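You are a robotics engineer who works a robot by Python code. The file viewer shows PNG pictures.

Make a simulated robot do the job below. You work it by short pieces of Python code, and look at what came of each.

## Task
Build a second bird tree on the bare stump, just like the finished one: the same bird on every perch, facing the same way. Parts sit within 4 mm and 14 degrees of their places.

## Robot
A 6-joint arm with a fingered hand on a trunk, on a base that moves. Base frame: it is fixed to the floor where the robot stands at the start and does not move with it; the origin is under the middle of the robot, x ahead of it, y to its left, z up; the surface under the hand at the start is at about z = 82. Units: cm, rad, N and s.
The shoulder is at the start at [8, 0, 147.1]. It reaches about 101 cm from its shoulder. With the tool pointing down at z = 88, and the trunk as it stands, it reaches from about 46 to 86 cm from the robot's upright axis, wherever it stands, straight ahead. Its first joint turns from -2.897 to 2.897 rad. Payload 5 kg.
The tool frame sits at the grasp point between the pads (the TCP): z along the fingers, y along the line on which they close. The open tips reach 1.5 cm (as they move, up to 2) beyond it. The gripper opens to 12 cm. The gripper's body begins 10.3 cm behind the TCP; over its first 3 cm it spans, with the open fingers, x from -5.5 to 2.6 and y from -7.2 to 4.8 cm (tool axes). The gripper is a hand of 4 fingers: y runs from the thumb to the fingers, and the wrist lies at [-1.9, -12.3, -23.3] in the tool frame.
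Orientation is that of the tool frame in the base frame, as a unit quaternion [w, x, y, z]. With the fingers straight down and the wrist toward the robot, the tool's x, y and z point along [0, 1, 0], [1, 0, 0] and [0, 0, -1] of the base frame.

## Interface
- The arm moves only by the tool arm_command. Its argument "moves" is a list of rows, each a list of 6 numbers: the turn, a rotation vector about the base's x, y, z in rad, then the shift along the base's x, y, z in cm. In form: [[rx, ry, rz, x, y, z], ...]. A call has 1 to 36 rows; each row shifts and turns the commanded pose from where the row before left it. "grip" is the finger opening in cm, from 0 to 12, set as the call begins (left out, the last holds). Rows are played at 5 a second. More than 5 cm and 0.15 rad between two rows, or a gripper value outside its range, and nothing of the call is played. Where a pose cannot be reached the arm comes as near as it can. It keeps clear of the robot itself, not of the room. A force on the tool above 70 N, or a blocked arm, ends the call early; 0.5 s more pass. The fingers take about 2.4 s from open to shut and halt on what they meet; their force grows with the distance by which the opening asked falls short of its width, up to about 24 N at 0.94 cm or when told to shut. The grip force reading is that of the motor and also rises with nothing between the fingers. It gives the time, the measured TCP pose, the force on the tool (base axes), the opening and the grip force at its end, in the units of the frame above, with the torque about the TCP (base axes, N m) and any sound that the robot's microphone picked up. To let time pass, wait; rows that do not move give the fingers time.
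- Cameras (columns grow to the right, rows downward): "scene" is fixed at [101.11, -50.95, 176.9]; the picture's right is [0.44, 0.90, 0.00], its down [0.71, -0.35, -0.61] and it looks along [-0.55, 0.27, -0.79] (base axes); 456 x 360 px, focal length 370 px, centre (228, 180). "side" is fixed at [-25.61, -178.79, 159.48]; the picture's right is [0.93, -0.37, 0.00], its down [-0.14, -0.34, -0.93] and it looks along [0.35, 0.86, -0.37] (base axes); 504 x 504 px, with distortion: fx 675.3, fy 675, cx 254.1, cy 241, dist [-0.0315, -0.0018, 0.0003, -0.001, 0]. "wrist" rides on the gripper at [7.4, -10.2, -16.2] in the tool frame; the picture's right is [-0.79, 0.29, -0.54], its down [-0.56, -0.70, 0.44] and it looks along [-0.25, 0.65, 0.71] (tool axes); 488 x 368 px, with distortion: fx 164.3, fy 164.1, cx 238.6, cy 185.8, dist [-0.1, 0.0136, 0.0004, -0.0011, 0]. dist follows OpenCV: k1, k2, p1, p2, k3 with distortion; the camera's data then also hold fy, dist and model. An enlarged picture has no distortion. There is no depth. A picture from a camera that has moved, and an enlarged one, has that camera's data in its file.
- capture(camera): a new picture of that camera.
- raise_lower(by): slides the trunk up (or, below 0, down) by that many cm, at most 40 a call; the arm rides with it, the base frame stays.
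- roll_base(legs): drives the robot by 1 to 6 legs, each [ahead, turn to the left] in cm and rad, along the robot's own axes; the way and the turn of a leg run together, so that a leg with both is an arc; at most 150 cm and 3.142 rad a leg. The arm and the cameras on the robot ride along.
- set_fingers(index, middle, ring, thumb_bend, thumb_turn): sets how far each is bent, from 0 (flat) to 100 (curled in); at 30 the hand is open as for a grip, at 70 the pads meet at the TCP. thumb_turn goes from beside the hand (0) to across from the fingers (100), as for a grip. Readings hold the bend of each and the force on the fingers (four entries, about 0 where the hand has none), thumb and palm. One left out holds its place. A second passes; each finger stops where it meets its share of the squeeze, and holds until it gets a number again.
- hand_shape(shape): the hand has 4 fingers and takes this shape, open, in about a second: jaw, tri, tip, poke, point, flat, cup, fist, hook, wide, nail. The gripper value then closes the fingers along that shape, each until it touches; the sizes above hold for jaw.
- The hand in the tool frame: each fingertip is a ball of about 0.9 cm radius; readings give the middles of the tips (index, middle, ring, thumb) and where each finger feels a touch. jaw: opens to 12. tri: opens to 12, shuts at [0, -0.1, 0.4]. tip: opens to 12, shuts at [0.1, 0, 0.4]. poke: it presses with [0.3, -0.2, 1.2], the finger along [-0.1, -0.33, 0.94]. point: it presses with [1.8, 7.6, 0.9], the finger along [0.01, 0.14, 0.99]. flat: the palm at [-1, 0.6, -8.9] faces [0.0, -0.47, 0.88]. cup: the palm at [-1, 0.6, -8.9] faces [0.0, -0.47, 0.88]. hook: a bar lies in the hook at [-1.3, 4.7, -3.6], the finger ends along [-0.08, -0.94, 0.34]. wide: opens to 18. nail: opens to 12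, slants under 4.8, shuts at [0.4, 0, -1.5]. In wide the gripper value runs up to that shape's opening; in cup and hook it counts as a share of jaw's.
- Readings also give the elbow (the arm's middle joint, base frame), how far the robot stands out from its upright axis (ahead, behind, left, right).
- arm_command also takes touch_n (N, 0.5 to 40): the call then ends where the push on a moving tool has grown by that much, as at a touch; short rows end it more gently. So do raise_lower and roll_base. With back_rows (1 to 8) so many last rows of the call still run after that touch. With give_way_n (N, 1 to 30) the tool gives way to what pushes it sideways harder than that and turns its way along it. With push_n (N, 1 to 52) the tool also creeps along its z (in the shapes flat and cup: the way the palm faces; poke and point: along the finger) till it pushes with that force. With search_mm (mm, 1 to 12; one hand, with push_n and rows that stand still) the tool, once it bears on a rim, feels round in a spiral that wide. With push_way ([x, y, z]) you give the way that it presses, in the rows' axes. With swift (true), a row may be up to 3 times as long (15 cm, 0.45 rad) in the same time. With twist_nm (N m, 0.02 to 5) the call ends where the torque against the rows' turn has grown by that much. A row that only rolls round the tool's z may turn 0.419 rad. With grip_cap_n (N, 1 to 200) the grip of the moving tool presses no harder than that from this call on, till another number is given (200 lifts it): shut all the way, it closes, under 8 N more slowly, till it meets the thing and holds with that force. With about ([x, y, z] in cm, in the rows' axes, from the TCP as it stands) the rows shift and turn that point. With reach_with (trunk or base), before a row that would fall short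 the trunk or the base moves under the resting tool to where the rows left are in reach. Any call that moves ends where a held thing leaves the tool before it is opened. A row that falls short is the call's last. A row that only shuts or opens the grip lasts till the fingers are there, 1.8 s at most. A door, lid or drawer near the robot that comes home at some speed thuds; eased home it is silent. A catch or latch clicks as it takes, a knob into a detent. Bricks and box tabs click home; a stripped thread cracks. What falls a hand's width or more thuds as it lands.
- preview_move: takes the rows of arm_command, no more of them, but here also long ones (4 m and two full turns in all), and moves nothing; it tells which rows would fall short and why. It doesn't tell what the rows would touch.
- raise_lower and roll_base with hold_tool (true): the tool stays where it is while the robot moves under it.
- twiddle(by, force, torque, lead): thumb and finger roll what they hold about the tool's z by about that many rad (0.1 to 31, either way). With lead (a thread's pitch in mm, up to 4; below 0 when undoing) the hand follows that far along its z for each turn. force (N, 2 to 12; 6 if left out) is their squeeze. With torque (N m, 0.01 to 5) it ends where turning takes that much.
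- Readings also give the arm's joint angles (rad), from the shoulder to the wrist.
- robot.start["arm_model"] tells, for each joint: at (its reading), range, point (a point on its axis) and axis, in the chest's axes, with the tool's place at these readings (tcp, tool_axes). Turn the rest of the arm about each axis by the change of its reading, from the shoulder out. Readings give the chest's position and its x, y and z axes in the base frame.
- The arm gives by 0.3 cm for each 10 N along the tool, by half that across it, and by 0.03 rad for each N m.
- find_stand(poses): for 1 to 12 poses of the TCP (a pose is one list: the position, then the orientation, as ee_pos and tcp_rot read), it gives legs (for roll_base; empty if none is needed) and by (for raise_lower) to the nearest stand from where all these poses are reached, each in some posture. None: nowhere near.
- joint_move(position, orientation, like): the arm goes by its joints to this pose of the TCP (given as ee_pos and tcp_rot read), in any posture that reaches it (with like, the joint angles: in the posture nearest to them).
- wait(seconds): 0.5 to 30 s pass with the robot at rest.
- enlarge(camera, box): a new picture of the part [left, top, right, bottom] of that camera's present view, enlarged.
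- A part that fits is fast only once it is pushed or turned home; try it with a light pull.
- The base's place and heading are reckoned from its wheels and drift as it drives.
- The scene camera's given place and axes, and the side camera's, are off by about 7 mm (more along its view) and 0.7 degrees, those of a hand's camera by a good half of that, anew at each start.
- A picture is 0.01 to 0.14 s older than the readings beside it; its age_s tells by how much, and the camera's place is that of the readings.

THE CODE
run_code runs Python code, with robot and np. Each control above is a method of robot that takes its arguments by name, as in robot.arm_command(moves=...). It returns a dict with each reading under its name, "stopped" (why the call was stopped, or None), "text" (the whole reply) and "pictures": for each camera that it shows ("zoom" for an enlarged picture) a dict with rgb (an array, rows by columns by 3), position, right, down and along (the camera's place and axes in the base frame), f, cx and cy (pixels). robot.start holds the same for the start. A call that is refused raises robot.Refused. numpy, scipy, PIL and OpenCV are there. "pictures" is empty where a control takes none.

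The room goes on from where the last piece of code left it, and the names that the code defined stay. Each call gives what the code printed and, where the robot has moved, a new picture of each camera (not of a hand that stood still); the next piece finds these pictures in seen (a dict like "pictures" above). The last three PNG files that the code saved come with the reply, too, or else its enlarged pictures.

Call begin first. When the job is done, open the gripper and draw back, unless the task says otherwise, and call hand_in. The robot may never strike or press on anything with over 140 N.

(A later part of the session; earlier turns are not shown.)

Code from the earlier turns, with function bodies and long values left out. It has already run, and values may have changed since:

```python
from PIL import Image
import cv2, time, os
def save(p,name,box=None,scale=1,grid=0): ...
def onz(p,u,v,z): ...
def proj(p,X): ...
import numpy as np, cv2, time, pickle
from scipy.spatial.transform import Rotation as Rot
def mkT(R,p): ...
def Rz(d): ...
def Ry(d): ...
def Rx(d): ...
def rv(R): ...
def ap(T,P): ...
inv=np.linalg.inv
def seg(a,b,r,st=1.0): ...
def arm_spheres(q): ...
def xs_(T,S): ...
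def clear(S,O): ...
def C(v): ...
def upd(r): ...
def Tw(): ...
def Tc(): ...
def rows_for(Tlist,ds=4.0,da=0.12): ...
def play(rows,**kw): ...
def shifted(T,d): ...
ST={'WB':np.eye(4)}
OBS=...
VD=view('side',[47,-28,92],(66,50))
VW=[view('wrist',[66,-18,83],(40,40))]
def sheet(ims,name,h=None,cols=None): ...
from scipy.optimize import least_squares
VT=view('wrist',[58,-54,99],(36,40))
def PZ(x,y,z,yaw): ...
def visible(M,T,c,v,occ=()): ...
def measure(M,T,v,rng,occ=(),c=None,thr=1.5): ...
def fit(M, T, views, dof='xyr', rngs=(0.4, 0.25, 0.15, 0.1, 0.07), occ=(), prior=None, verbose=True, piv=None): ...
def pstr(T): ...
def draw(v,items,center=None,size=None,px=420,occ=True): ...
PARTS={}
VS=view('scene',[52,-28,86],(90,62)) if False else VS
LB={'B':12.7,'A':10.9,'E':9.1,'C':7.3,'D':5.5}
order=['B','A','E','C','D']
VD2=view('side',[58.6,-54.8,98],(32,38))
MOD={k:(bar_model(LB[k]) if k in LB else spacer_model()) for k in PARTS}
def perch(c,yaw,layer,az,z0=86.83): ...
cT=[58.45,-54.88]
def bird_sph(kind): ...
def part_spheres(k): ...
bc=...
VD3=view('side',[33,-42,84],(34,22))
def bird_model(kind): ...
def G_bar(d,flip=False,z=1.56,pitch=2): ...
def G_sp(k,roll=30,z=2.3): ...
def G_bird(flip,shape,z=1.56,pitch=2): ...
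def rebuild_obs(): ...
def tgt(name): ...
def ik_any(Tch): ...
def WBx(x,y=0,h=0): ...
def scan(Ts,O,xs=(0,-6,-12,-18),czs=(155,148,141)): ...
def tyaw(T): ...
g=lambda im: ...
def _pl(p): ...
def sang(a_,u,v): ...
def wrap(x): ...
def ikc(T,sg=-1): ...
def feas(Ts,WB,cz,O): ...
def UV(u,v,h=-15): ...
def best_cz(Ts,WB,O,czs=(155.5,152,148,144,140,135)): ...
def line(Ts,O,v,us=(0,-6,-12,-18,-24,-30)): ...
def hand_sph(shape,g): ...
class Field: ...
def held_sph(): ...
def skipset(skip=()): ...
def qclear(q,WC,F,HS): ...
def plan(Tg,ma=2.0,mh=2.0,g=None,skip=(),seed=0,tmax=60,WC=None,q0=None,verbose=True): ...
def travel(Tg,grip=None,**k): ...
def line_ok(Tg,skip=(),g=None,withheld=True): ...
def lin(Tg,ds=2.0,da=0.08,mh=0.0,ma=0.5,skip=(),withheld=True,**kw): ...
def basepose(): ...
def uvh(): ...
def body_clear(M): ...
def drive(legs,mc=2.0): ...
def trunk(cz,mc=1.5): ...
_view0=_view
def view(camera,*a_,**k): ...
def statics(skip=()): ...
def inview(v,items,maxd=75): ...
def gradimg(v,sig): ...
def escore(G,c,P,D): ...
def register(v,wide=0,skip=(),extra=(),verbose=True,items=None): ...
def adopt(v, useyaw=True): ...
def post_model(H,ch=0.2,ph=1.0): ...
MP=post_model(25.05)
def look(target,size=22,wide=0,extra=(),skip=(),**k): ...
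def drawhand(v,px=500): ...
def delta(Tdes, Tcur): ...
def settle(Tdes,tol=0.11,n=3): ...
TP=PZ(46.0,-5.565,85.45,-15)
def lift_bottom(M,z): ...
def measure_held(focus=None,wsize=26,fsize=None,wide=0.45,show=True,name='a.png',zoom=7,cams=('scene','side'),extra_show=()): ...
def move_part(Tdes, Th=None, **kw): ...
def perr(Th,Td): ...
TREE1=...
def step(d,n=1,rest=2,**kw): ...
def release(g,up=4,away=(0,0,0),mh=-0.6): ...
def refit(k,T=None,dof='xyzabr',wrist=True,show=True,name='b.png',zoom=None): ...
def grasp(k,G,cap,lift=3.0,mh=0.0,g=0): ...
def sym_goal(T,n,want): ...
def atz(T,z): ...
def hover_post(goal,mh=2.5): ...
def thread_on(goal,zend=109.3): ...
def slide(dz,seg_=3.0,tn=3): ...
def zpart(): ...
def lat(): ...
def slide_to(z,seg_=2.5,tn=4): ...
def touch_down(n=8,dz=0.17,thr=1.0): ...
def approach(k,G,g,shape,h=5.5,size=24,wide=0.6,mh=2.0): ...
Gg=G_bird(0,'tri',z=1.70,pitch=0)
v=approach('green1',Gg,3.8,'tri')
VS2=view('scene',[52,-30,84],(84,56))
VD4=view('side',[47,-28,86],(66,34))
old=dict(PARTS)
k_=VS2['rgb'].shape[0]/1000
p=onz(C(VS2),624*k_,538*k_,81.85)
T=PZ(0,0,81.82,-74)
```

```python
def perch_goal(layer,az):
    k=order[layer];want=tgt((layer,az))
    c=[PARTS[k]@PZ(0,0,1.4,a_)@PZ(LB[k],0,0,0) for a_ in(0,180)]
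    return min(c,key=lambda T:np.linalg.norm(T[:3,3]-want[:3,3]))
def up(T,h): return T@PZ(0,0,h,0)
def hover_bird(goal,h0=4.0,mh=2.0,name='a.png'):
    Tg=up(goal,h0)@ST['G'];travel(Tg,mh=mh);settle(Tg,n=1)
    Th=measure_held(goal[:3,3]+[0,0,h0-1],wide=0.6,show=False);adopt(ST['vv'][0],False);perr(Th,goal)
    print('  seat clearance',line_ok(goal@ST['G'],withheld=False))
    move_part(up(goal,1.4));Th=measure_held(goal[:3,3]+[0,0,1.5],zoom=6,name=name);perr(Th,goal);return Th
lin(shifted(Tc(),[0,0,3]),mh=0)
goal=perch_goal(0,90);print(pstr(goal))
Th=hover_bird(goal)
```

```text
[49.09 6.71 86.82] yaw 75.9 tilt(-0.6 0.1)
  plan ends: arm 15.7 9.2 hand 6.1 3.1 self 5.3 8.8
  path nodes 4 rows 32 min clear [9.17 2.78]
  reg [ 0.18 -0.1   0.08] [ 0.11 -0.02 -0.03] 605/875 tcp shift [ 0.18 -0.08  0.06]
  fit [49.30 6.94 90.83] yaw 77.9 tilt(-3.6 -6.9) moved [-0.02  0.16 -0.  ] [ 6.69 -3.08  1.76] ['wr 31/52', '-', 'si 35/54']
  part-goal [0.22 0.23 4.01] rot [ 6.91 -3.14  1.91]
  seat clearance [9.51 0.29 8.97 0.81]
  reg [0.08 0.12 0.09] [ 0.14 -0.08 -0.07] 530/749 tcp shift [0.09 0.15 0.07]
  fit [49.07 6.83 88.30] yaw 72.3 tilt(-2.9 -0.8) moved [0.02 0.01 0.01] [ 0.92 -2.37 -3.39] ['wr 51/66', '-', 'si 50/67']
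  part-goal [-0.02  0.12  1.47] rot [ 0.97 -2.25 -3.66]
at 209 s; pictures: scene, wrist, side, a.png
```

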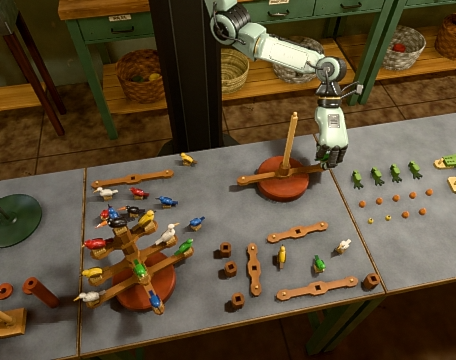

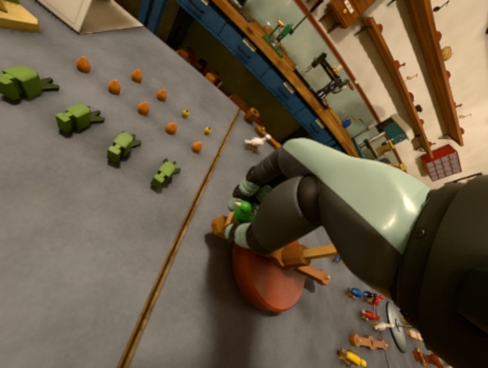

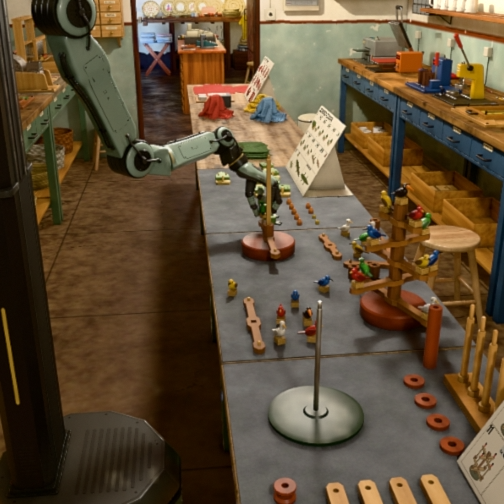

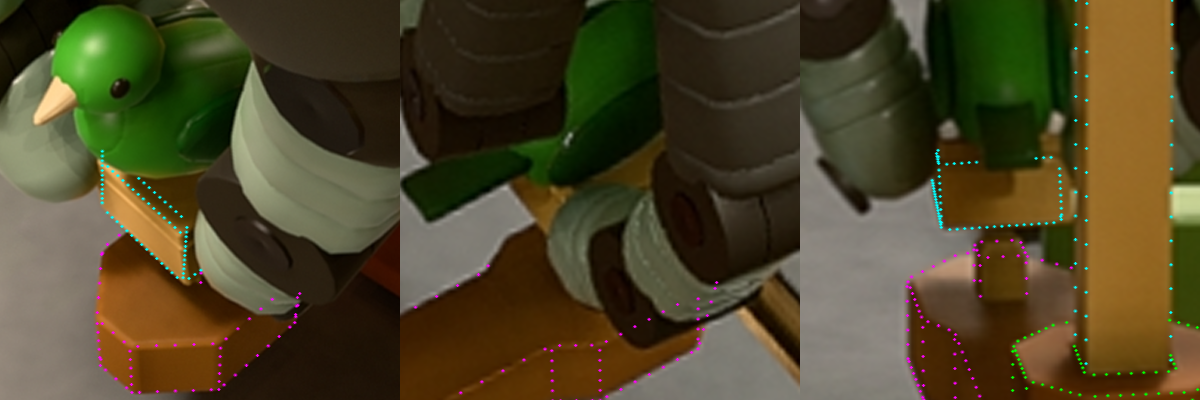

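```python
lib=r'''
def ell(c,ax,pitch=0,yaw=0): return (np.array(c,float),Rz(yaw)@Ry(-pitch)@np.diag(ax))
def bird_geo(p):
    E=[ell([p[0],0,p[1]],p[2:5],p[5]),ell([p[6],0,p[7]],[p[8]]*3)]
    for s_ in(1,-1): E+=[ell([p[9],s_*p[10],p[11]],p[12:15],p[15]),ell([p[16],s_*p[17],p[18]],[p[19]]*3)]
    return E
BP0=np.array([0,2.5,1.95,1.0,1.1,28, 1.15,4.1,0.7, -0.55,0.85,2.3,1.3,0.32,0.62,20, 1.45,0.55,4.25,0.14, -3.5,1.5,14,0.43,0.11, 1.8,4.1,0.22,2.6,4.0])
def bird_pts(p,o):
    P=[];D=[]
    for (c,A),n in zip(bird_geo(p),(44,26,30,8,30,8)):
        u=np.linalg.solve(A,o-c);d=np.linalg.norm(u);u/=d;e1=np.cross(u,[0.13,0.21,1]);e1/=np.linalg.norm(e1);e2=np.cross(u,e1);t=np.arange(n)*2*np.pi/n;r_=np.sqrt(1-1/d**2)
        P.append(c+(u/d+r_*(np.outer(np.cos(t),e1)+np.outer(np.sin(t),e2)))@A.T);T_=(np.outer(-np.sin(t),e1)+np.outer(np.cos(t),e2))@A.T;D.append(T_/np.linalg.norm(T_,axis=1)[:,None])
    R=Ry(-p[22]);c=np.array([p[20],0,p[21]]);w,h=p[23],p[24]
    for sz in(1,-1):
        for sy in(1,-1): P.append(c+np.c_[np.linspace(0.1,1.5,11),np.full(11,sy*w),np.full(11,sz*h)]@R.T);D.append(np.tile(R[:,0],(11,1)))
        P.append(c+np.c_[np.zeros(7),np.linspace(-.8,.8,7)*w,np.full(7,sz*h)]@R.T);D.append(np.tile(R[:,1],(7,1)))
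    b0=np.array([p[25],0,p[26]]);b1=np.array([p[28],0,p[29]]);ax=(b1-b0)/np.linalg.norm(b1-b0);n_=np.cross(ax,o-b0);n_/=np.linalg.norm(n_)
    for s_ in(1,-1):
        a_=b0+s_*p[27]*n_;b_=b1+s_*0.04*n_;P.append(np.linspace(a_,b_,9)[:-1]+(b_-a_)/18);D.append(np.tile((b_-a_)/np.linalg.norm(b_-a_),(8,1)))
    P.append(np.array([b1,b1]));D.append(np.array([n_,n_]))
    return np.vstack(P),np.vstack(D)
def tail_conv(p):
    R=Ry(-p[22]);c=np.array([p[20],0,p[21]]);A=np.vstack([R.T,-R.T]);return A,np.array([2,p[23],p[24],0,p[23],p[24]])+A@c
def ell_blocked(P,o,E,shr=0.97):
    out=np.zeros(len(P),bool)
    for c,A in E:
        Ai=inv(A);a_=(P-c)@Ai.T;b_=Ai@(o-c);d=b_-a_;t=np.clip(-(a_*d).sum(1)/(d*d).sum(1),0,1);out|=np.linalg.norm(a_+t[:,None]*d,axis=1)<shr
    return out
def inst(M,T,c,p=None):
    if 'bp' not in M: return M
    p=M['bp'] if p is None else p;P,D=bird_pts(p,ap(inv(T),c['position']))
    return dict(M,P=np.vstack([M['P'],P]),D=np.vstack([M['D'],D]),conv=M['conv']+[tail_conv(p)],sph=M['sph2'],ell=bird_geo(p))
_visible=visible if '_visible' not in globals() else _visible
def visible(M,T,c,v,occ=()):
    vis=_visible(M,T,c,v,occ)
    if 'ell' in M: vis&=~ell_blocked(M['P'],ap(inv(T),c['position']),M['ell'])
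    return vis
_measure=measure if '_measure' not in globals() else _measure
def measure(M,T,v,rng,occ=(),c=None,thr=1.5):
    c=c or C(v);Mi=inst(M,T,c);m=_measure(Mi,T,v,rng,occ,c,thr)
    if m is not None: m['P']=Mi['P'][m['i']]
    return m
def eres(M,T,c,m): return ((proj(c,ap(T,m['P']))-m['q'])*m['n']).sum(1)/m['sc']
_draw=draw if '_draw' not in globals() else _draw
def draw(v,items,*a_,**k):
    c=C(v);return _draw(v,[(inst(M,T,c),T) for M,T in items],*a_,**k)
def full_bird(kind,p):
    M=bird_model(kind);M['bp']=np.array(p,float);M['sph2']=np.zeros((0,4))
    if kind=='white': M['sph2']=seg([1.1,0,3.4],[1.1,0,4.8],0.4,0.2)
    if kind=='red': M['sph2']=seg([0.8,0,4.6],[0.5,0,5.1],0.3,0.2)
    return M
'''
open('lib10.py','w').write(lib); exec(lib)
BP={}
for kind,(hz,tip) in {'green':(4.1,2.25),'red':(4.1,2.3),'yellow':(4.1,2.65),'blue':(4.1,3.3),'white':(5.3,3.2),'black':(4.4,3.9)}.items():
    p=BP0.copy();p[[7,18,26,29]]+=hz-4.1;p[28]=tip
    if kind=='black':p[27]=0.42
    BP[kind]=p
P0={k:old[k] for k in bc};P0['blue2']=PZ(41.96,-33.23,81.82,-79.7)
treeb={'green':[(0,90),(3,0)],'white':[(0,-90),(2,90)],'blue':[(1,0),(3,180)],'red':[(1,180),(4,-90)],'yellow':[(2,-90),(4,90)],'black':[]}
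def samples(kind):
    S=[(P0[k],[x for x in VW+[VS,VD3 if P0[k][0,3]<50 else VD]]) for k in bc if k.startswith(kind)]
    S+=[(perch(cT,5,i,az,86.82),[VT,VD2,VS]) for i,az in treeb[kind]]
    if kind=='black':S.append((PZ(*cT,110.55,-85),[VT,VD2,VS]))
    return S
def fit_shape(kind,p,pri,psig):
    S=samples(kind);poses=[s_[0].copy() for s_ in S];p=p.copy()
    for rng in(0.3,0.2,0.12,0.08,0.06):
        M=full_bird(kind,p);ms=[]
        for j,(T,vs_) in enumerate(S):
            vs_=[v for v in vs_ if inview(v,[(M,poses[j])])]
            if rng<0.25: poses[j]=fit(M,poses[j],vs_,dof='xyr',rngs=(rng,),verbose=False)
            for v in vs_:
                c=C(v);m=measure(M,poses[j],v,rng,TREE1 if T[2,3]>83 else (),c)
                if m is not None and len(m['i'])>30: ms.append((poses[j],c,m,ap(inv(poses[j]),c['position'])))
        def f(d):
            R=[]
            for T,c,m,o in ms:
                P=np.vstack([M['P'],bird_pts(p+d,o)[0]])[m['i']];R.append(((proj(c,ap(T,P))-m['q'])*m['n']).sum(1)/m['sc']*m['w'])
            r_=np.concatenate(R)/max(rng/4,0.025);return np.r_[np.sign(r_)*np.sqrt(np.log1p(r_**2)),(p+d-pri)/psig]
        p=p+least_squares(f,np.zeros(len(p)),x_scale=psig*5,max_nfev=6).x
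    return p,poses
psig=np.full(30,0.1);psig[[5,15,22]]=4
t0=time.time()
for kind in('yellow','green'):
    BP[kind],ps=fit_shape(kind,BP[kind],BP[kind],psig);print(kind,BP[kind],time.time()-t0)
M=full_bird('green',BP['green']);My=full_bird('yellow',BP['yellow'])
sheet([draw(v_,[(M_,T)],T[:3,3]+[0,0,2.3],8,380) for v_,M_,T in [(VT,My,perch(cT,5,4,90,86.82)),(VS,My,P0['yellow1']),(VW[5],My,P0['yellow1']),(VD,My,P0['yellow2']),(VT,M,perch(cT,5,0,90,86.82)),(VS,M,P0['green1']),(VW[2],M,P0['green2']),(VD3,M,P0['green1'])]],'a.png',cols=4)
```

```text
yellow [-0.1   2.55  1.95  1.02  1.07 32.26  1.11  4.14  0.67 -0.44  0.83  2.53  1.27  0.24  0.6  24.04  1.37  0.49  4.28  0.13 -3.37  1.53 13.98  0.43  0.11  1.8
  4.1   0.22  2.58  3.95] 58.692306995391846
green [-0.13  2.54  1.93  1.    1.06 30.87  1.08  4.33  0.67 -0.46  0.85  2.54  1.3   0.23  0.59 26.    1.34  0.49  4.47  0.14 -3.38  1.54 13.65  0.43  0.1   1.86
  4.32  0.2   2.27  4.19] 112.93624639511108
at 209 s; pictures: a.png
```

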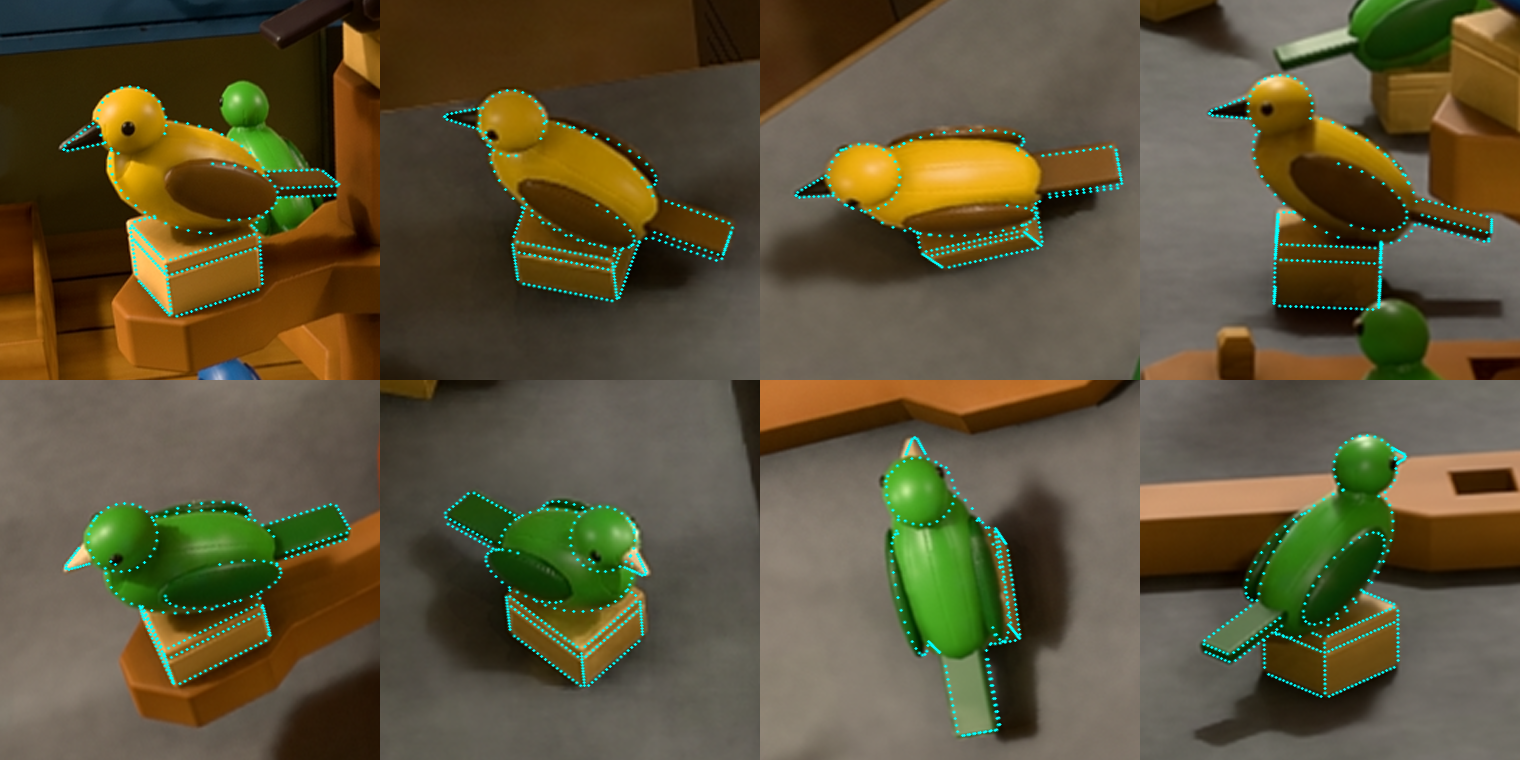

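```python
for kind in('red','blue','white','black'):
    p=BP['yellow'].copy();dz={'white':1.2,'black':0.3}.get(kind,0);p[[7,18,26,29]]+=dz;p[28]=BP[kind][28];p[27]=BP[kind][27]
    sg=psig*0.25;sg[[6,7,8,16,17,18,25,26,27,28,29]]=0.15
    BP[kind],ps=fit_shape(kind,p,p,sg);print(kind,BP[kind][[6,7,8,25,26,27,28,29]])
for k in bc: MOD[k]=full_bird(k.rstrip('12'),BP[k.rstrip('12')])
sheet([draw(v_,[(MOD[k],P0[k])],P0[k][:3,3]+[0,0,2.6],8,300) for k,v_ in [('red1',VS),('blue1',VS),('white2',VD),('black',VW[6]),('white1',VS)]],'b.png')
def view(camera,*a_,**k):
    v=_view0(camera,*a_,**k);v['Tm']=ST['Tm'].copy();v['hand']=occl(camera);return v
def occl(camera):
    H=hand_sph(ST['r']['shape'],ST['r']['opening'])
    if camera=='wrist': return xs_(Tw(),H[(H[:,2]>-12.5)]*[1,1,1,0.95])
    return np.vstack([xs_(Tw(),H*[1,1,1,0.9]),xs_(ST['WB']@ST['chest'],arm_spheres(ST['q'])*[1,1,1,0.9])])
vv=ST['vv']
for v_ in vv: v_['hand']=occl(v_['cam'])
occ=[(MOD['B'],PARTS['B']),(MP,TP),(MOD['s1'],PARTS['s1'])]
Th=fit(MOD['green1'],ST['Th'],vv,dof='xyzabr',occ=occ,prior=(0.4,0.15),rngs=(0.3,0.3,0.2,0.12,0.07,0.05),piv=[0,0,1.5]);perr(Th,goal)
fit(MOD['green1'],Th,vv[:1],dof='xyzabr',occ=occ,rngs=(0.12,0.07,0.05),piv=[0,0,1.5])
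sheet([draw(v_,[(MOD['green1'],Th)]+occ,goal[:3,3]+[0,0,3],8,480) for v_ in vv],'a.png')
```

```text
red [1.05 4.18 0.65 1.81 4.1  0.24 2.38 3.92]
blue [1.13 4.14 0.66 1.8  4.11 0.23 3.28 3.91]
white [1.1  5.35 0.67 1.81 5.34 0.25 3.2  5.18]
black [1.1  4.44 0.64 1.81 4.45 0.44 4.06 4.29]
  fit [49.06 6.78 88.27] yaw 72.9 tilt(0.0 1.1) moved [ 0.06 -0.   -0.03] [-1.91  2.89  0.65] ['wr 103/150', 'sc 4/28', 'si 135/187']
  part-goal [-0.03  0.07  1.45] rot [-1.02  0.58 -3.  ]
  fit [49.27 6.51 87.86] yaw 73.8 tilt(0.7 -0.6) moved [ 0.23 -0.31 -0.41] [1.77 0.71 0.85] ['wr 101/143']
at 209 s; pictures: b.png, a.png
```

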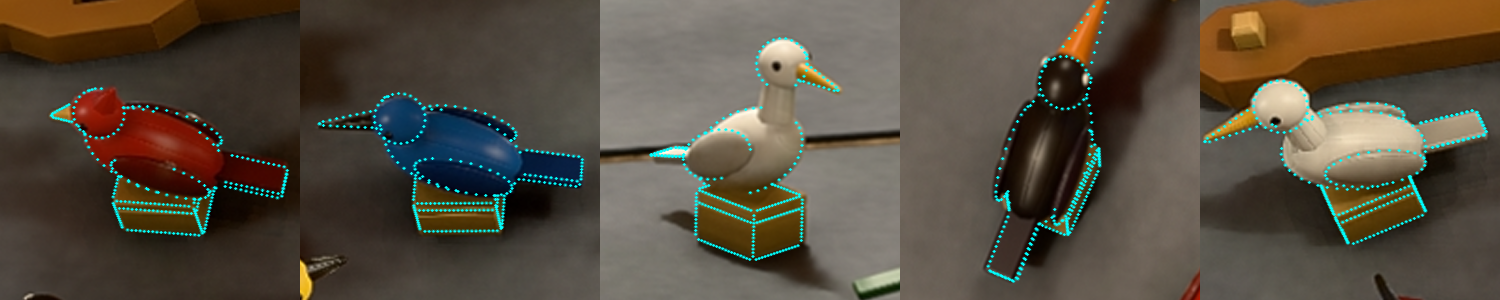

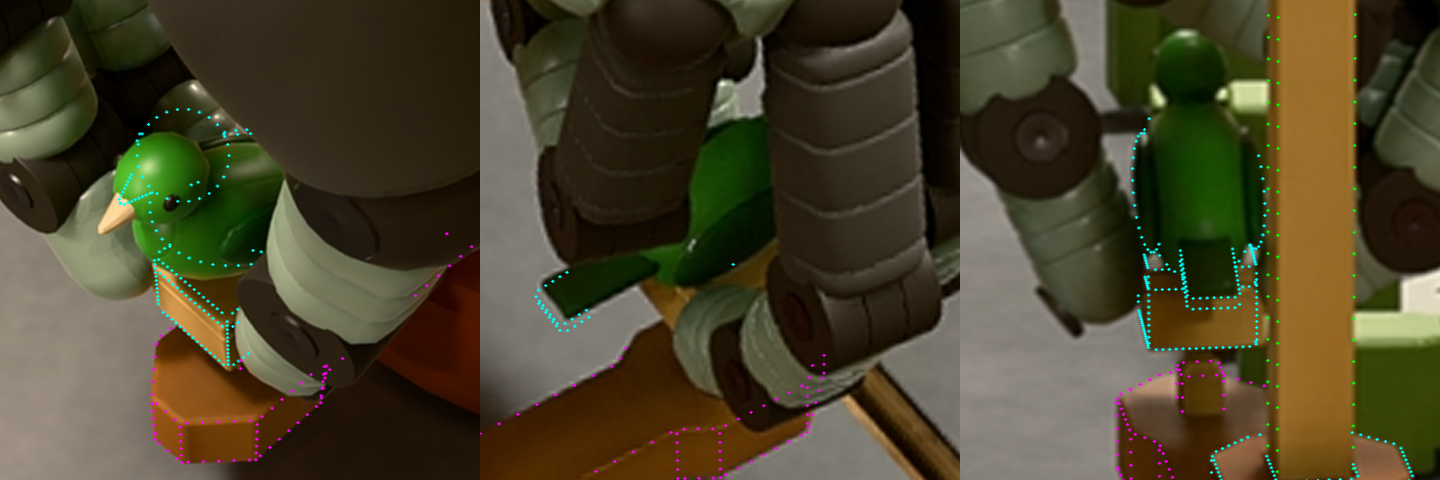

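```python
lib=r'''
def score(M,T,views,occ):
    g=t=0
    for v in views:
        c=C(v);m=measure(M,T,v,0.06,occ,c)
        if m is None: continue
        g+=(np.exp(-(eres(M,T,c,m)/0.035)**2)*np.sqrt(m['w'])).sum();t+=m['nvis']
    return g/(t+20)
def fit_multi(M,T,views,occ,prior=(0.4,0.15),piv=(0,0,1.2),pert=((0,0),(0,7),(0,-7),(6,0),(-6,0))):
    res=[];pv=np.array(piv,float)
    for rx,ry in pert:
        R=Rx(rx)@Ry(ry);T1=fit(M,T@mkT(R,pv-R@pv),views,dof='xyzabr',occ=occ,prior=prior,rngs=(0.3,0.2,0.12,0.08,0.05),piv=piv,verbose=False);res.append((score(M,T1,views,occ),T1))
    res.sort(key=lambda x:-x[0]);print('  scores',np.array([x[0] for x in res]))
    return fit(M,res[0][1],views,dof='xyzabr',occ=occ,rngs=(0.07,0.05),piv=piv,prior=(0.4,0.15))
def measure_held(focus=None,wsize=26,fsize=None,wide=0.45,show=True,name='a.png',zoom=7,cams=('scene','side')):
    k=ST['held'];Th=Tw()@inv(ST['G']);focus=Th[:3,3] if focus is None else focus
    fs=fsize or ((2*LB[k]+6,14) if k in LB else (11,12))
    vw=view('wrist',focus,wsize);register(vw,wide=wide,extra=[(MOD[k],Th)])
    vv=[vw]+[view(c,focus,fs) for c in cams]
    occ=[it for it in statics() if np.linalg.norm(it[1][:2,3]-Th[:2,3])<16];T0_=vw['Tt']@inv(ST['G'])
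    if 'bp' in MOD[k]: Th=fit_multi(MOD[k],T0_,vv,occ)
    else: Th=fit(MOD[k],T0_,vv,dof='xyzabr',occ=occ,prior=(0.4,0.08),rngs=(0.3,0.2,0.12,0.07,0.05))
    ST['G']=inv(Th)@vw['Tt'];ST['Th']=Th;ST['Thc']=ST['Tc'].copy();ST['Tt']=vw['Tt'];ST['vv']=vv
    if show: sheet([draw(v,[(MOD[k],Th)]+occ,focus+([0,0,1] if 'bp' in MOD[k] else 0*focus),zoom,400) for v in vv],name)
    return Th
'''
open('lib11.py','w').write(lib); exec(lib)
t0=time.time();Th=fit_multi(MOD['green1'],Th,vv,occ);perr(Th,goal);print(time.time()-t0)
ST['Th']=Th;ST['G']=inv(Th)@vv[0]['Tt']
sheet([draw(v_,[(MOD['green1'],Th)]+occ,goal[:3,3]+[0,0,3],8,400) for v_ in vv],'b.png')
move_part(up(goal,1.35));Th=measure_held(goal[:3,3]+[0,0,1.5],zoom=8);perr(Th,goal)
```

```text
scores [0.5  0.48 0.45 0.42 0.38]
  fit [49.02 6.70 88.17] yaw 72.4 tilt(2.5 6.5) moved [-0.  0. -0.] [ 0.01  0.06 -0.01] ['wr 139/154', 'sc 17/23', 'si 95/197']
  part-goal [-0.07 -0.01  1.35] rot [-6.51  2.94 -3.6 ]
4.048784971237183
  reg [ 0.   -0.14 -0.05] [ 0.17  0.   -0.06] 645/1024 tcp shift [-0.01 -0.11 -0.08]
  scores [0.56 0.56 0.43 0.43 0.42]
  fit [49.07 6.69 88.08] yaw 75.6 tilt(-1.6 -0.2) moved [0.   0.01 0.  ] [ 0.05 -0.07  0.04] ['wr 125/153', 'sc 14/19', 'si 135/189']
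  part-goal [-0.02 -0.02  1.26] rot [ 0.29 -0.98 -0.33]
at 210 s; pictures: scene, wrist, side, b.png, a.png
```

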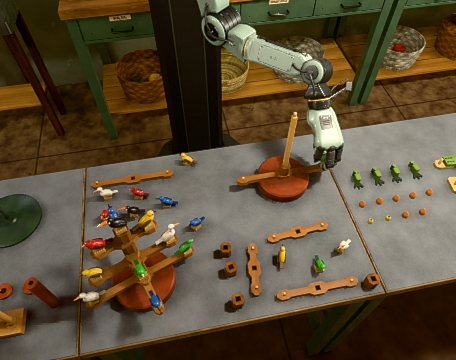

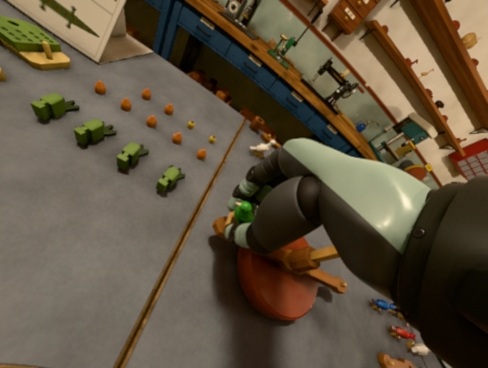

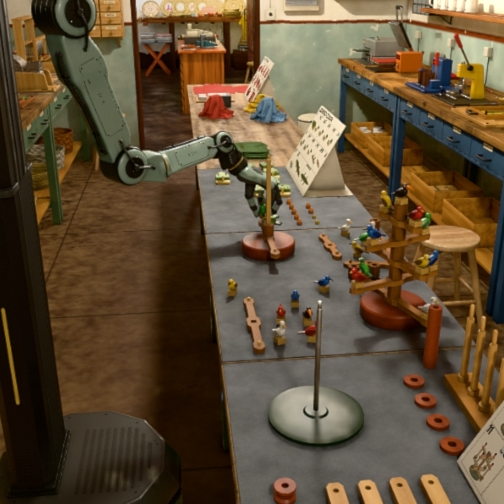

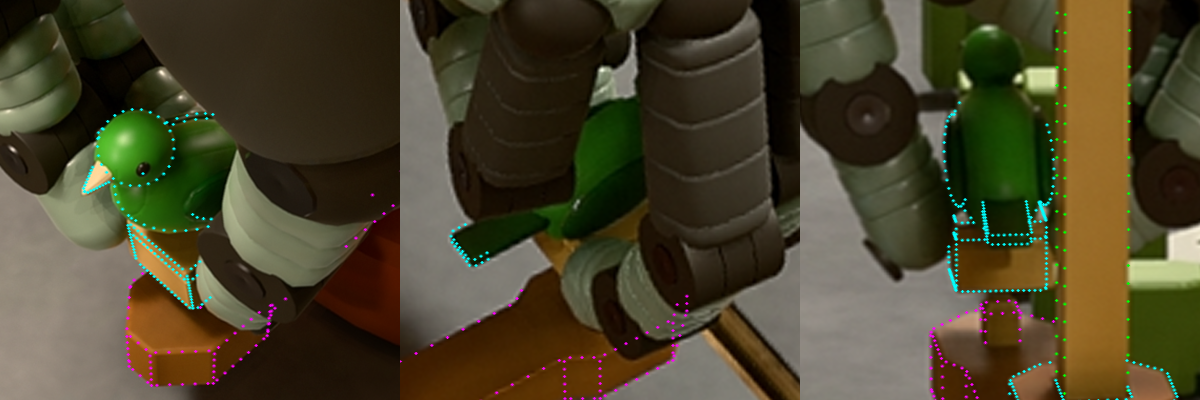

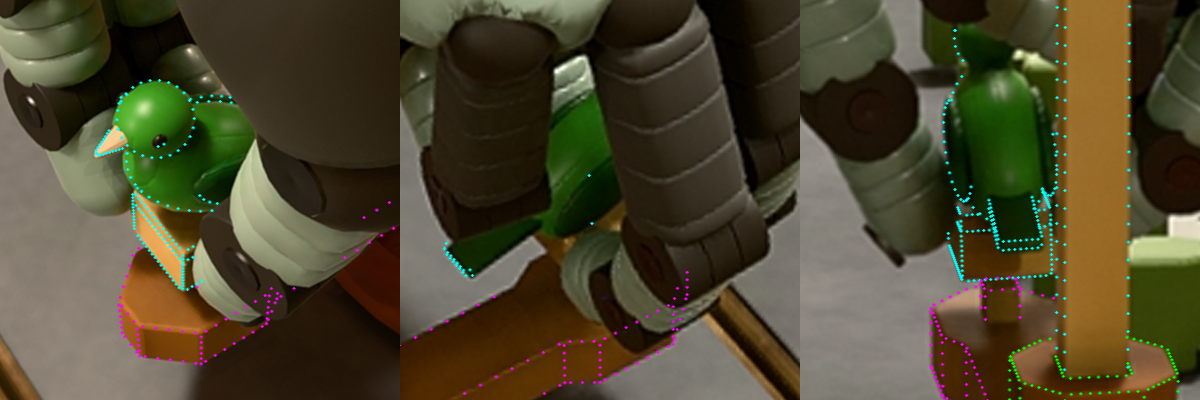

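```python
def seat(goal,thr=0.9,extra=0.15):
    h=(ST['Th'][:3,3]-goal[:3,3])[2];z0=zpart();done=0
    while done<h+extra:
        r=step([0,0,-0.15],1,4);done+=0.15
        if r['mean force'][2]>thr:
            r=play([[0]*6]*6)
            if r['mean force'][2]>thr*0.8: print('  contact at height %.2f'%(h-(z0-zpart())),r['mean force']);return h-(z0-zpart())
    print('  no contact');return h-(z0-zpart())
seat(goal)
Th=measure_held(goal[:3,3]+[0,0,1.0],zoom=8);perr(Th,goal)
```

```text
part [49.04  6.89 88.13] F [-0.06, -0.16, -0.33] tq [0.0, 0.02, -0.01] ff [4.9, 2.8, 0.0, 7.4] op 1.45
  part [49.1   6.89 87.69] F [-0.18, -0.15, 0.01] tq [0.04, -0.02, 0.01] ff [4.7, 2.8, 0.1, 7.4] op 1.45
  part [49.13  6.95 87.74] F [-0.15, 0.12, 0.05] tq [0.02, 0.04, -0.02] ff [4.7, 2.7, 0.0, 7.4] op 1.45
  part [49.05  6.91 87.53] F [0.04, 0.03, -0.24] tq [0.01, -0.01, 0.0] ff [5.3, 2.2, 0.0, 7.4] op 1.43
  part [49.02  7.04 87.42] F [-0.28, -0.24, -0.11] tq [-0.02, -0.01, -0.01] ff [5.2, 2.9, 0.0, 8.0] op 1.43
  part [49.    6.91 87.2 ] F [-0.12, -0.27, 0.02] tq [0.02, 0.0, 0.01] ff [5.1, 3.0, 0.0, 8.0] op 1.44
  part [49.1   6.95 87.08] F [-0.06, -0.24, 0.13] tq [0.02, 0.0, -0.01] ff [5.1, 2.8, 0.0, 8.2] op 1.44
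  part [49.1   6.88 86.99] F [0.08, 0.24, 0.15] tq [0.0, -0.01, -0.04] ff [5.1, 3.0, 0.1, 8.1] op 1.44
  part [49.05  6.86 86.83] F [-0.04, -0.04, 1.32] tq [0.03, 0.02, 0.03] ff [5.4, 2.9, 0.0, 8.1] op 1.5
  contact at height -0.08 [-0.03, -0.22, 0.88]
  reg [-0.11 -0.1  -0.04] [ 0.11 -0.17  0.02] 666/1015 tcp shift [-0.06 -0.06 -0.03]
  scores [0.48 0.47 0.43 0.43 0.41]
  fit [48.83 6.80 86.83] yaw 77.7 tilt(4.2 -0.1) moved [-0.    0.    0.01] [-0.26 -0.02 -0.04] ['wr 125/149', 'sc 11/17', 'si 94/172']
  part-goal [-0.25  0.09  0.  ] rot [0.24 4.84 1.76]
at 221 s; pictures: scene, wrist, side, a.png
```

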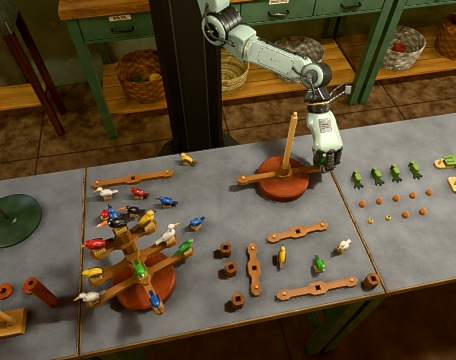

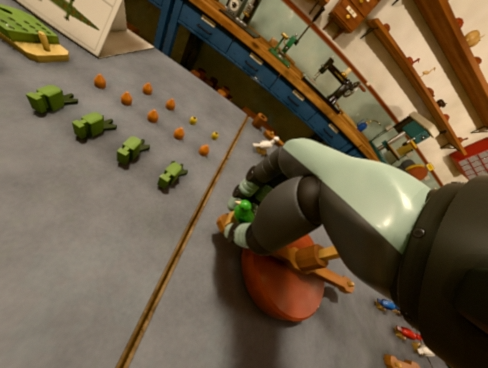

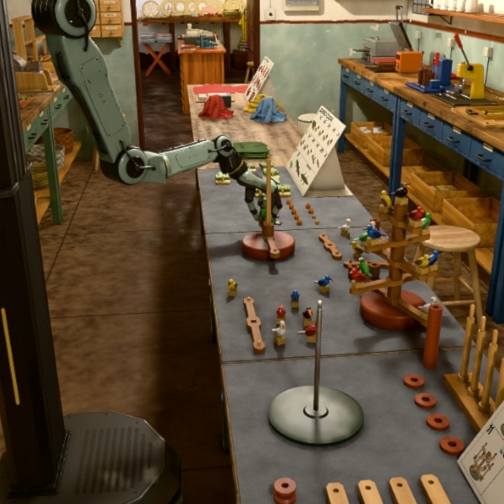

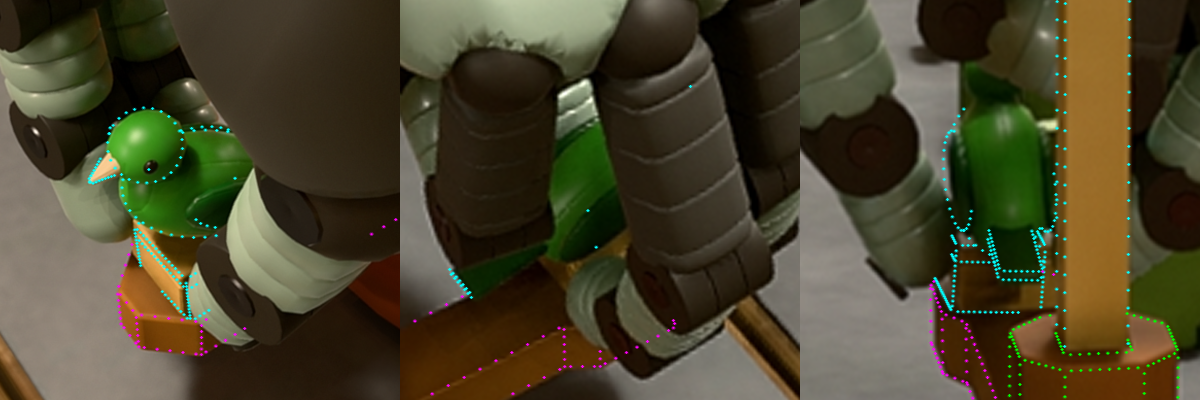

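```python
def finish_bird(k,goal,layer,g=3.8,upz=7,away=(0,0,0)):
    release(g,upz,away)
    refit(order[layer],wrist=False,show=False) if layer is not None else None
    g2=goal if layer is None else min([perch_goal(layer,a_) for a_ in((90,-90) if layer%2==0 else (0,180))],key=lambda T:np.linalg.norm(T[:3,3]-goal[:3,3]))
    refit(k,g2,zoom=9);perr(PARTS[k],g2)
finish_bird('green1',goal,0)
```

```text
released: opening 3.65 ff [0.1, 0.0, 0.0, 0.0, 0.0, 0.0]
  fit [46.04 -5.59 85.40] yaw -104.2 tilt(-0.4 0.1) moved [ 0.03  0.02 -0.01] [ 0.04  0.24 -0.09] ['sc 313/373', 'si 208/318']
  reg [-0.02 -0.    0.02] [ 0.05  0.08 -0.2 ] 420/614 tcp shift [-0.08 -0.02 -0.01]
  fit [49.07 6.80 86.85] yaw 75.4 tilt(1.3 -0.8) moved [-0.07  0.07  0.04] [ 0.9   1.63 -0.41] ['wr 176/229', 'sc 130/214', 'si 161/248']
  part-goal [-0.07  0.07  0.04] rot [ 0.9   1.63 -0.41]
at 225 s; pictures: scene, wrist, side, b.png
```

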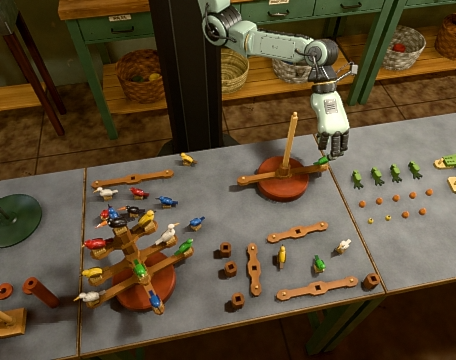

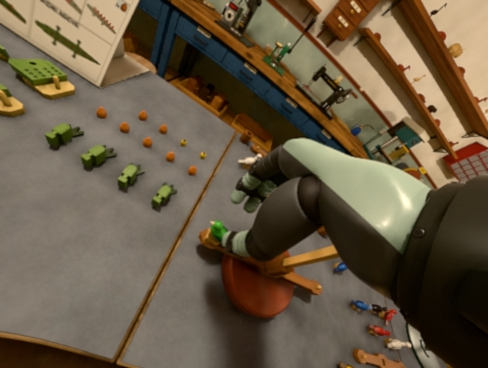

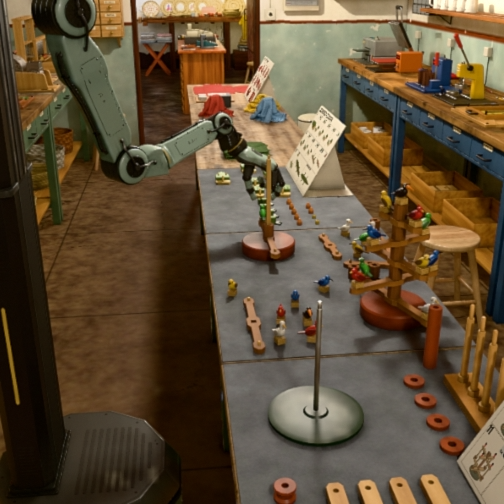

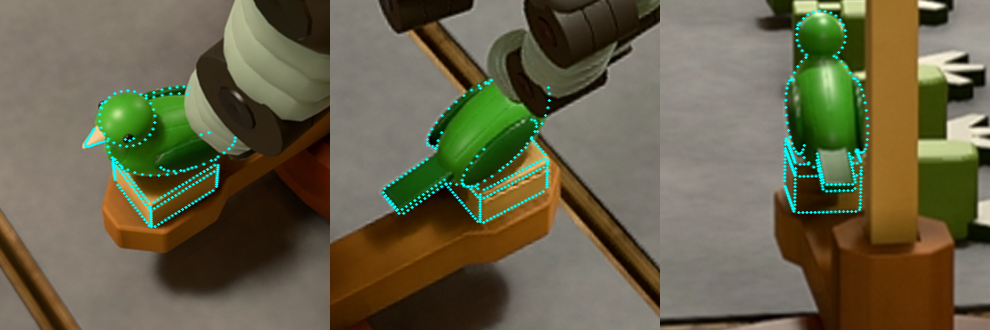

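```python
def near_report(k,G,shape,g,hs=(0,1,2,3,5),skip=()):
    out={}
    for kk,O in OBS.items():
        if kk in skip: continue
        d=min(clear(xs_(shifted(PARTS[k]@G,[0,0,h-0.2]),hand_sph(shape,g)),O) for h in hs)
        if d<1.5: out[kk]=round(d,2)
    return out
for g in(2.6,3.0,3.6): print(g,near_report('white1',G_bird(1,'jaw',z=1.7,pitch=0),'jaw',g))
for d in(4.6,6,7.5): print('A',d,near_report('A',G_bar(d,0,z=1.72,pitch=0),'tri',3.0))
for f,sh in((0,'tri'),(1,'jaw')): print('red2',f,near_report('red2',G_bird(f,sh,z=1.7,pitch=0),sh,2.8))
for k in('red1','black','blue1','blue2','yellow1'): print(k,near_report(k,G_bird(1,'jaw',z=1.7,pitch=0),'jaw',2.8))
Gg=G_bird(1,'jaw',z=1.70,pitch=0)
v=approach('white1',Gg,2.9,'jaw',h=6.5)
```

```text
2.6 {'A': np.float64(0.98), 'red2': np.float64(0.25), 'white1': np.float64(0.12)}
3.0 {'A': np.float64(0.81), 'red2': np.float64(0.12), 'white1': np.float64(0.32)}
3.6 {'A': np.float64(0.55), 'red2': np.float64(-0.04), 'white1': np.float64(0.62)}
A 4.6 {'A': np.float64(0.64), 'white1': np.float64(-0.4)}
A 6 {'A': np.float64(0.64), 'white1': np.float64(-0.95)}
A 7.5 {'A': np.float64(0.64), 'white1': np.float64(-1.26)}
red2 0 {'tree': np.float64(-0.48), 'red2': np.float64(0.21), 'white1': np.float64(0.68), 'black': np.float64(-0.06)}
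red2 1 {'red2': np.float64(0.22), 'black': np.float64(-1.14)}
red1 {'black': np.float64(-0.15), 'red1': np.float64(0.22)}
black {'black': np.float64(0.22), 'red1': np.float64(0.8)}
blue1 {'blue1': np.float64(0.22)}
blue2 {'tree': np.float64(1.15), 'blue2': np.float64(0.22)}
yellow1 {'A': np.float64(0.73), 'yellow1': np.float64(0.22)}
  plan ends: arm 9.1 22.5 hand 3.4 8.2 self 8.8 9.9
  path nodes 3 rows 37 min clear [3.35 2.24]
  reg [-0.14  0.06 -0.08] [-0.01  0.17 -0.11] 879/1097 tcp shift [-0.2   0.04 -0.11]
  true-cmd [-0.33 -0.08 -0.28] [ 0.31  0.5  -0.05]
  descent clearance (arm, hand, self, joint) [12.13  0.26  9.78  0.65] to part 0.44
at 239 s; pictures: scene, wrist, side, b.png
```

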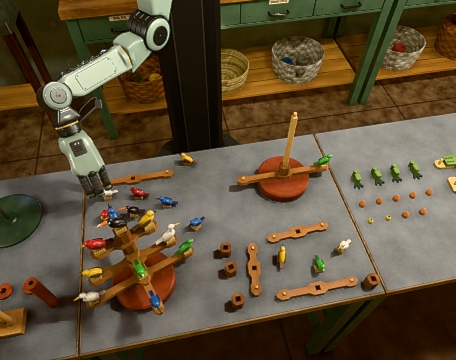

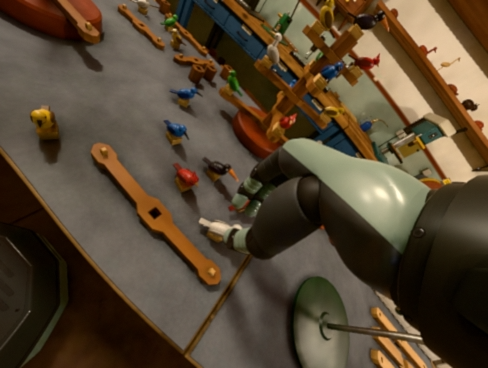

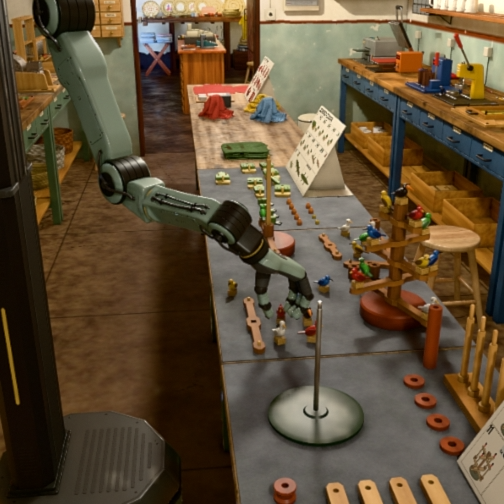

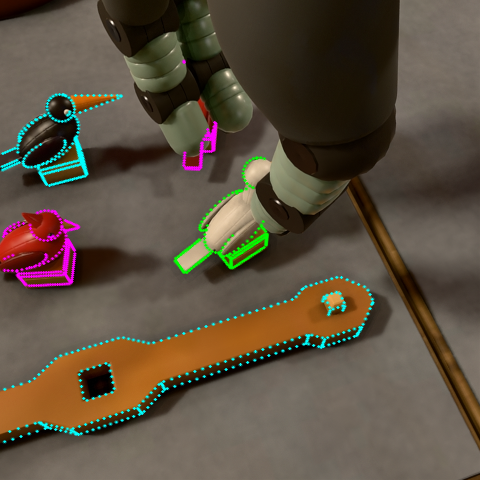

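```python
_play=play
def play(rows,**kw):
    r=_play(rows,**kw)
    if np.linalg.norm(r.get('mean force',r['contact_force']))<1.5:
        T=ST['Tc'];ST['Tc']=mkT(Rot.from_rotvec(0.2*rv(ST['Tm'][:3,:3]@T[:3,:3].T)).as_matrix()@T[:3,:3],T[:3,3]+0.2*(ST['Tm'][:3,3]-T[:3,3]))
    return r
def grasp(k,G,cap,lift=3.0,mh=0.0,g=0,hs=(4.0,2.2,0.9,0.25)):
    Tg=PARTS[k]@G;m=line_ok(Tg,skip=(k,))
    if m[0]<0.5 or m[1]<mh or m[3]<0.015: raise RuntimeError('grasp line %s'%m)
    off=np.zeros(3)
    for h in hs:
        if Tc()[2,3]-Tg[2,3]<h+0.3 and h>1: continue
        r=play(rows_for([shifted(Tg,off+[0,0,h])],0.6,0.03)+[[0]*6]*2);e=Tw()[:3,3]-Tg[:3,3]-[0,0,h];off=np.clip(off-0.4*e,-.3,.3)
        if max(r['finger forces'])>0.6 and h>0.3: print('  touch at',h,e,r['finger forces'],r.get('touch'));raise RuntimeError('finger touched on the way down')
    r=play(rows_for([shifted(Tg,off)])+[[0]*6]*2);print('  at grip',Tw()[:3,3]-Tg[:3,3],r['finger forces'])
    if max(r['finger forces'])>0.6: r=play([[0,0,0,0,0,0.08],[0]*6,[0]*6]);print('  raised',Tw()[:3,3]-Tg[:3,3],r['finger forces'])
    r=play([[0]*6]*7,grip=g,grip_cap_n=cap)
    if r['grasp_force']<0.7*cap: r=play([[0]*6]*6)
    print('  closed',r['opening'],r['grasp_force'],r['finger forces'],r.get('touch'))
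    ST['held']=k;ST['G']=inv(PARTS[k])@Tw()
    n=int(lift/0.7)+1;r=play([[0,0,0,0,0,lift/n]]*n+[[0]*6]);print('  lifted',r['opening'],r['finger forces']);return r
def prefit(k,v):
    f_=PARTS[k][:3,3]+[0,0,2];fs=(2*LB[k]+6,12) if k in LB else (10,10);vv=[v]+[view(c,f_,fs) for c in('scene','side')]
    occ=[it for it in statics((k,)) if np.linalg.norm(it[1][:2,3]-f_[:2])<25]
    T=fit(MOD[k],PARTS[k],vv,dof='xyr',occ=occ,rngs=(0.2,0.12,0.07));s_=score(MOD[k],T,vv[:1],occ);print('  wrist score %.2f'%s_)
    if s_<0.25: raise RuntimeError('part not where expected')
    PARTS[k]=T;rebuild_obs()
prefit('white1',v)
grasp('white1',Gg,8,7)
Th=measure_held(wsize=24,zoom=9)
```

```text
fit [27.71 -56.73 81.82] yaw -88.3 tilt(0.0 0.0) moved [-0.04  0.    0.  ] [ 0.    0.   -1.49] ['wr 168/221', 'sc 198/238', 'si 170/283']
  wrist score 0.55
  at grip [ 0.01 -0.1   0.02] [0.0, 0.1, 0.0, 0.0, 0.0, 0.0]
  closed 1.67 8.2 [3.9, 2.5, 0.0, 0.0, 6.4, 0.1] [[0.82, 0.96, 0.58], [-1.44, 0.91, 0.53], None, [0.03, -1.12, 0.31]]
  lifted 1.67 [3.9, 2.4, 0.0, 0.0, 6.4, 0.0]
  reg [-0.13  0.13  0.03] [-0.1  -0.04 -0.09] 826/1081 tcp shift [-0.13  0.09  0.05]
  scores [0.55 0.55 0.55 0.55 0.5 ]
  fit [27.45 -56.78 88.89] yaw -89.7 tilt(2.7 -0.4) moved [ 0.  0. -0.] [-0.   -0.01  0.01] ['wr 132/164', 'sc 47/55', 'si 139/216']
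at 249 s; pictures: scene, wrist, side, a.png
```

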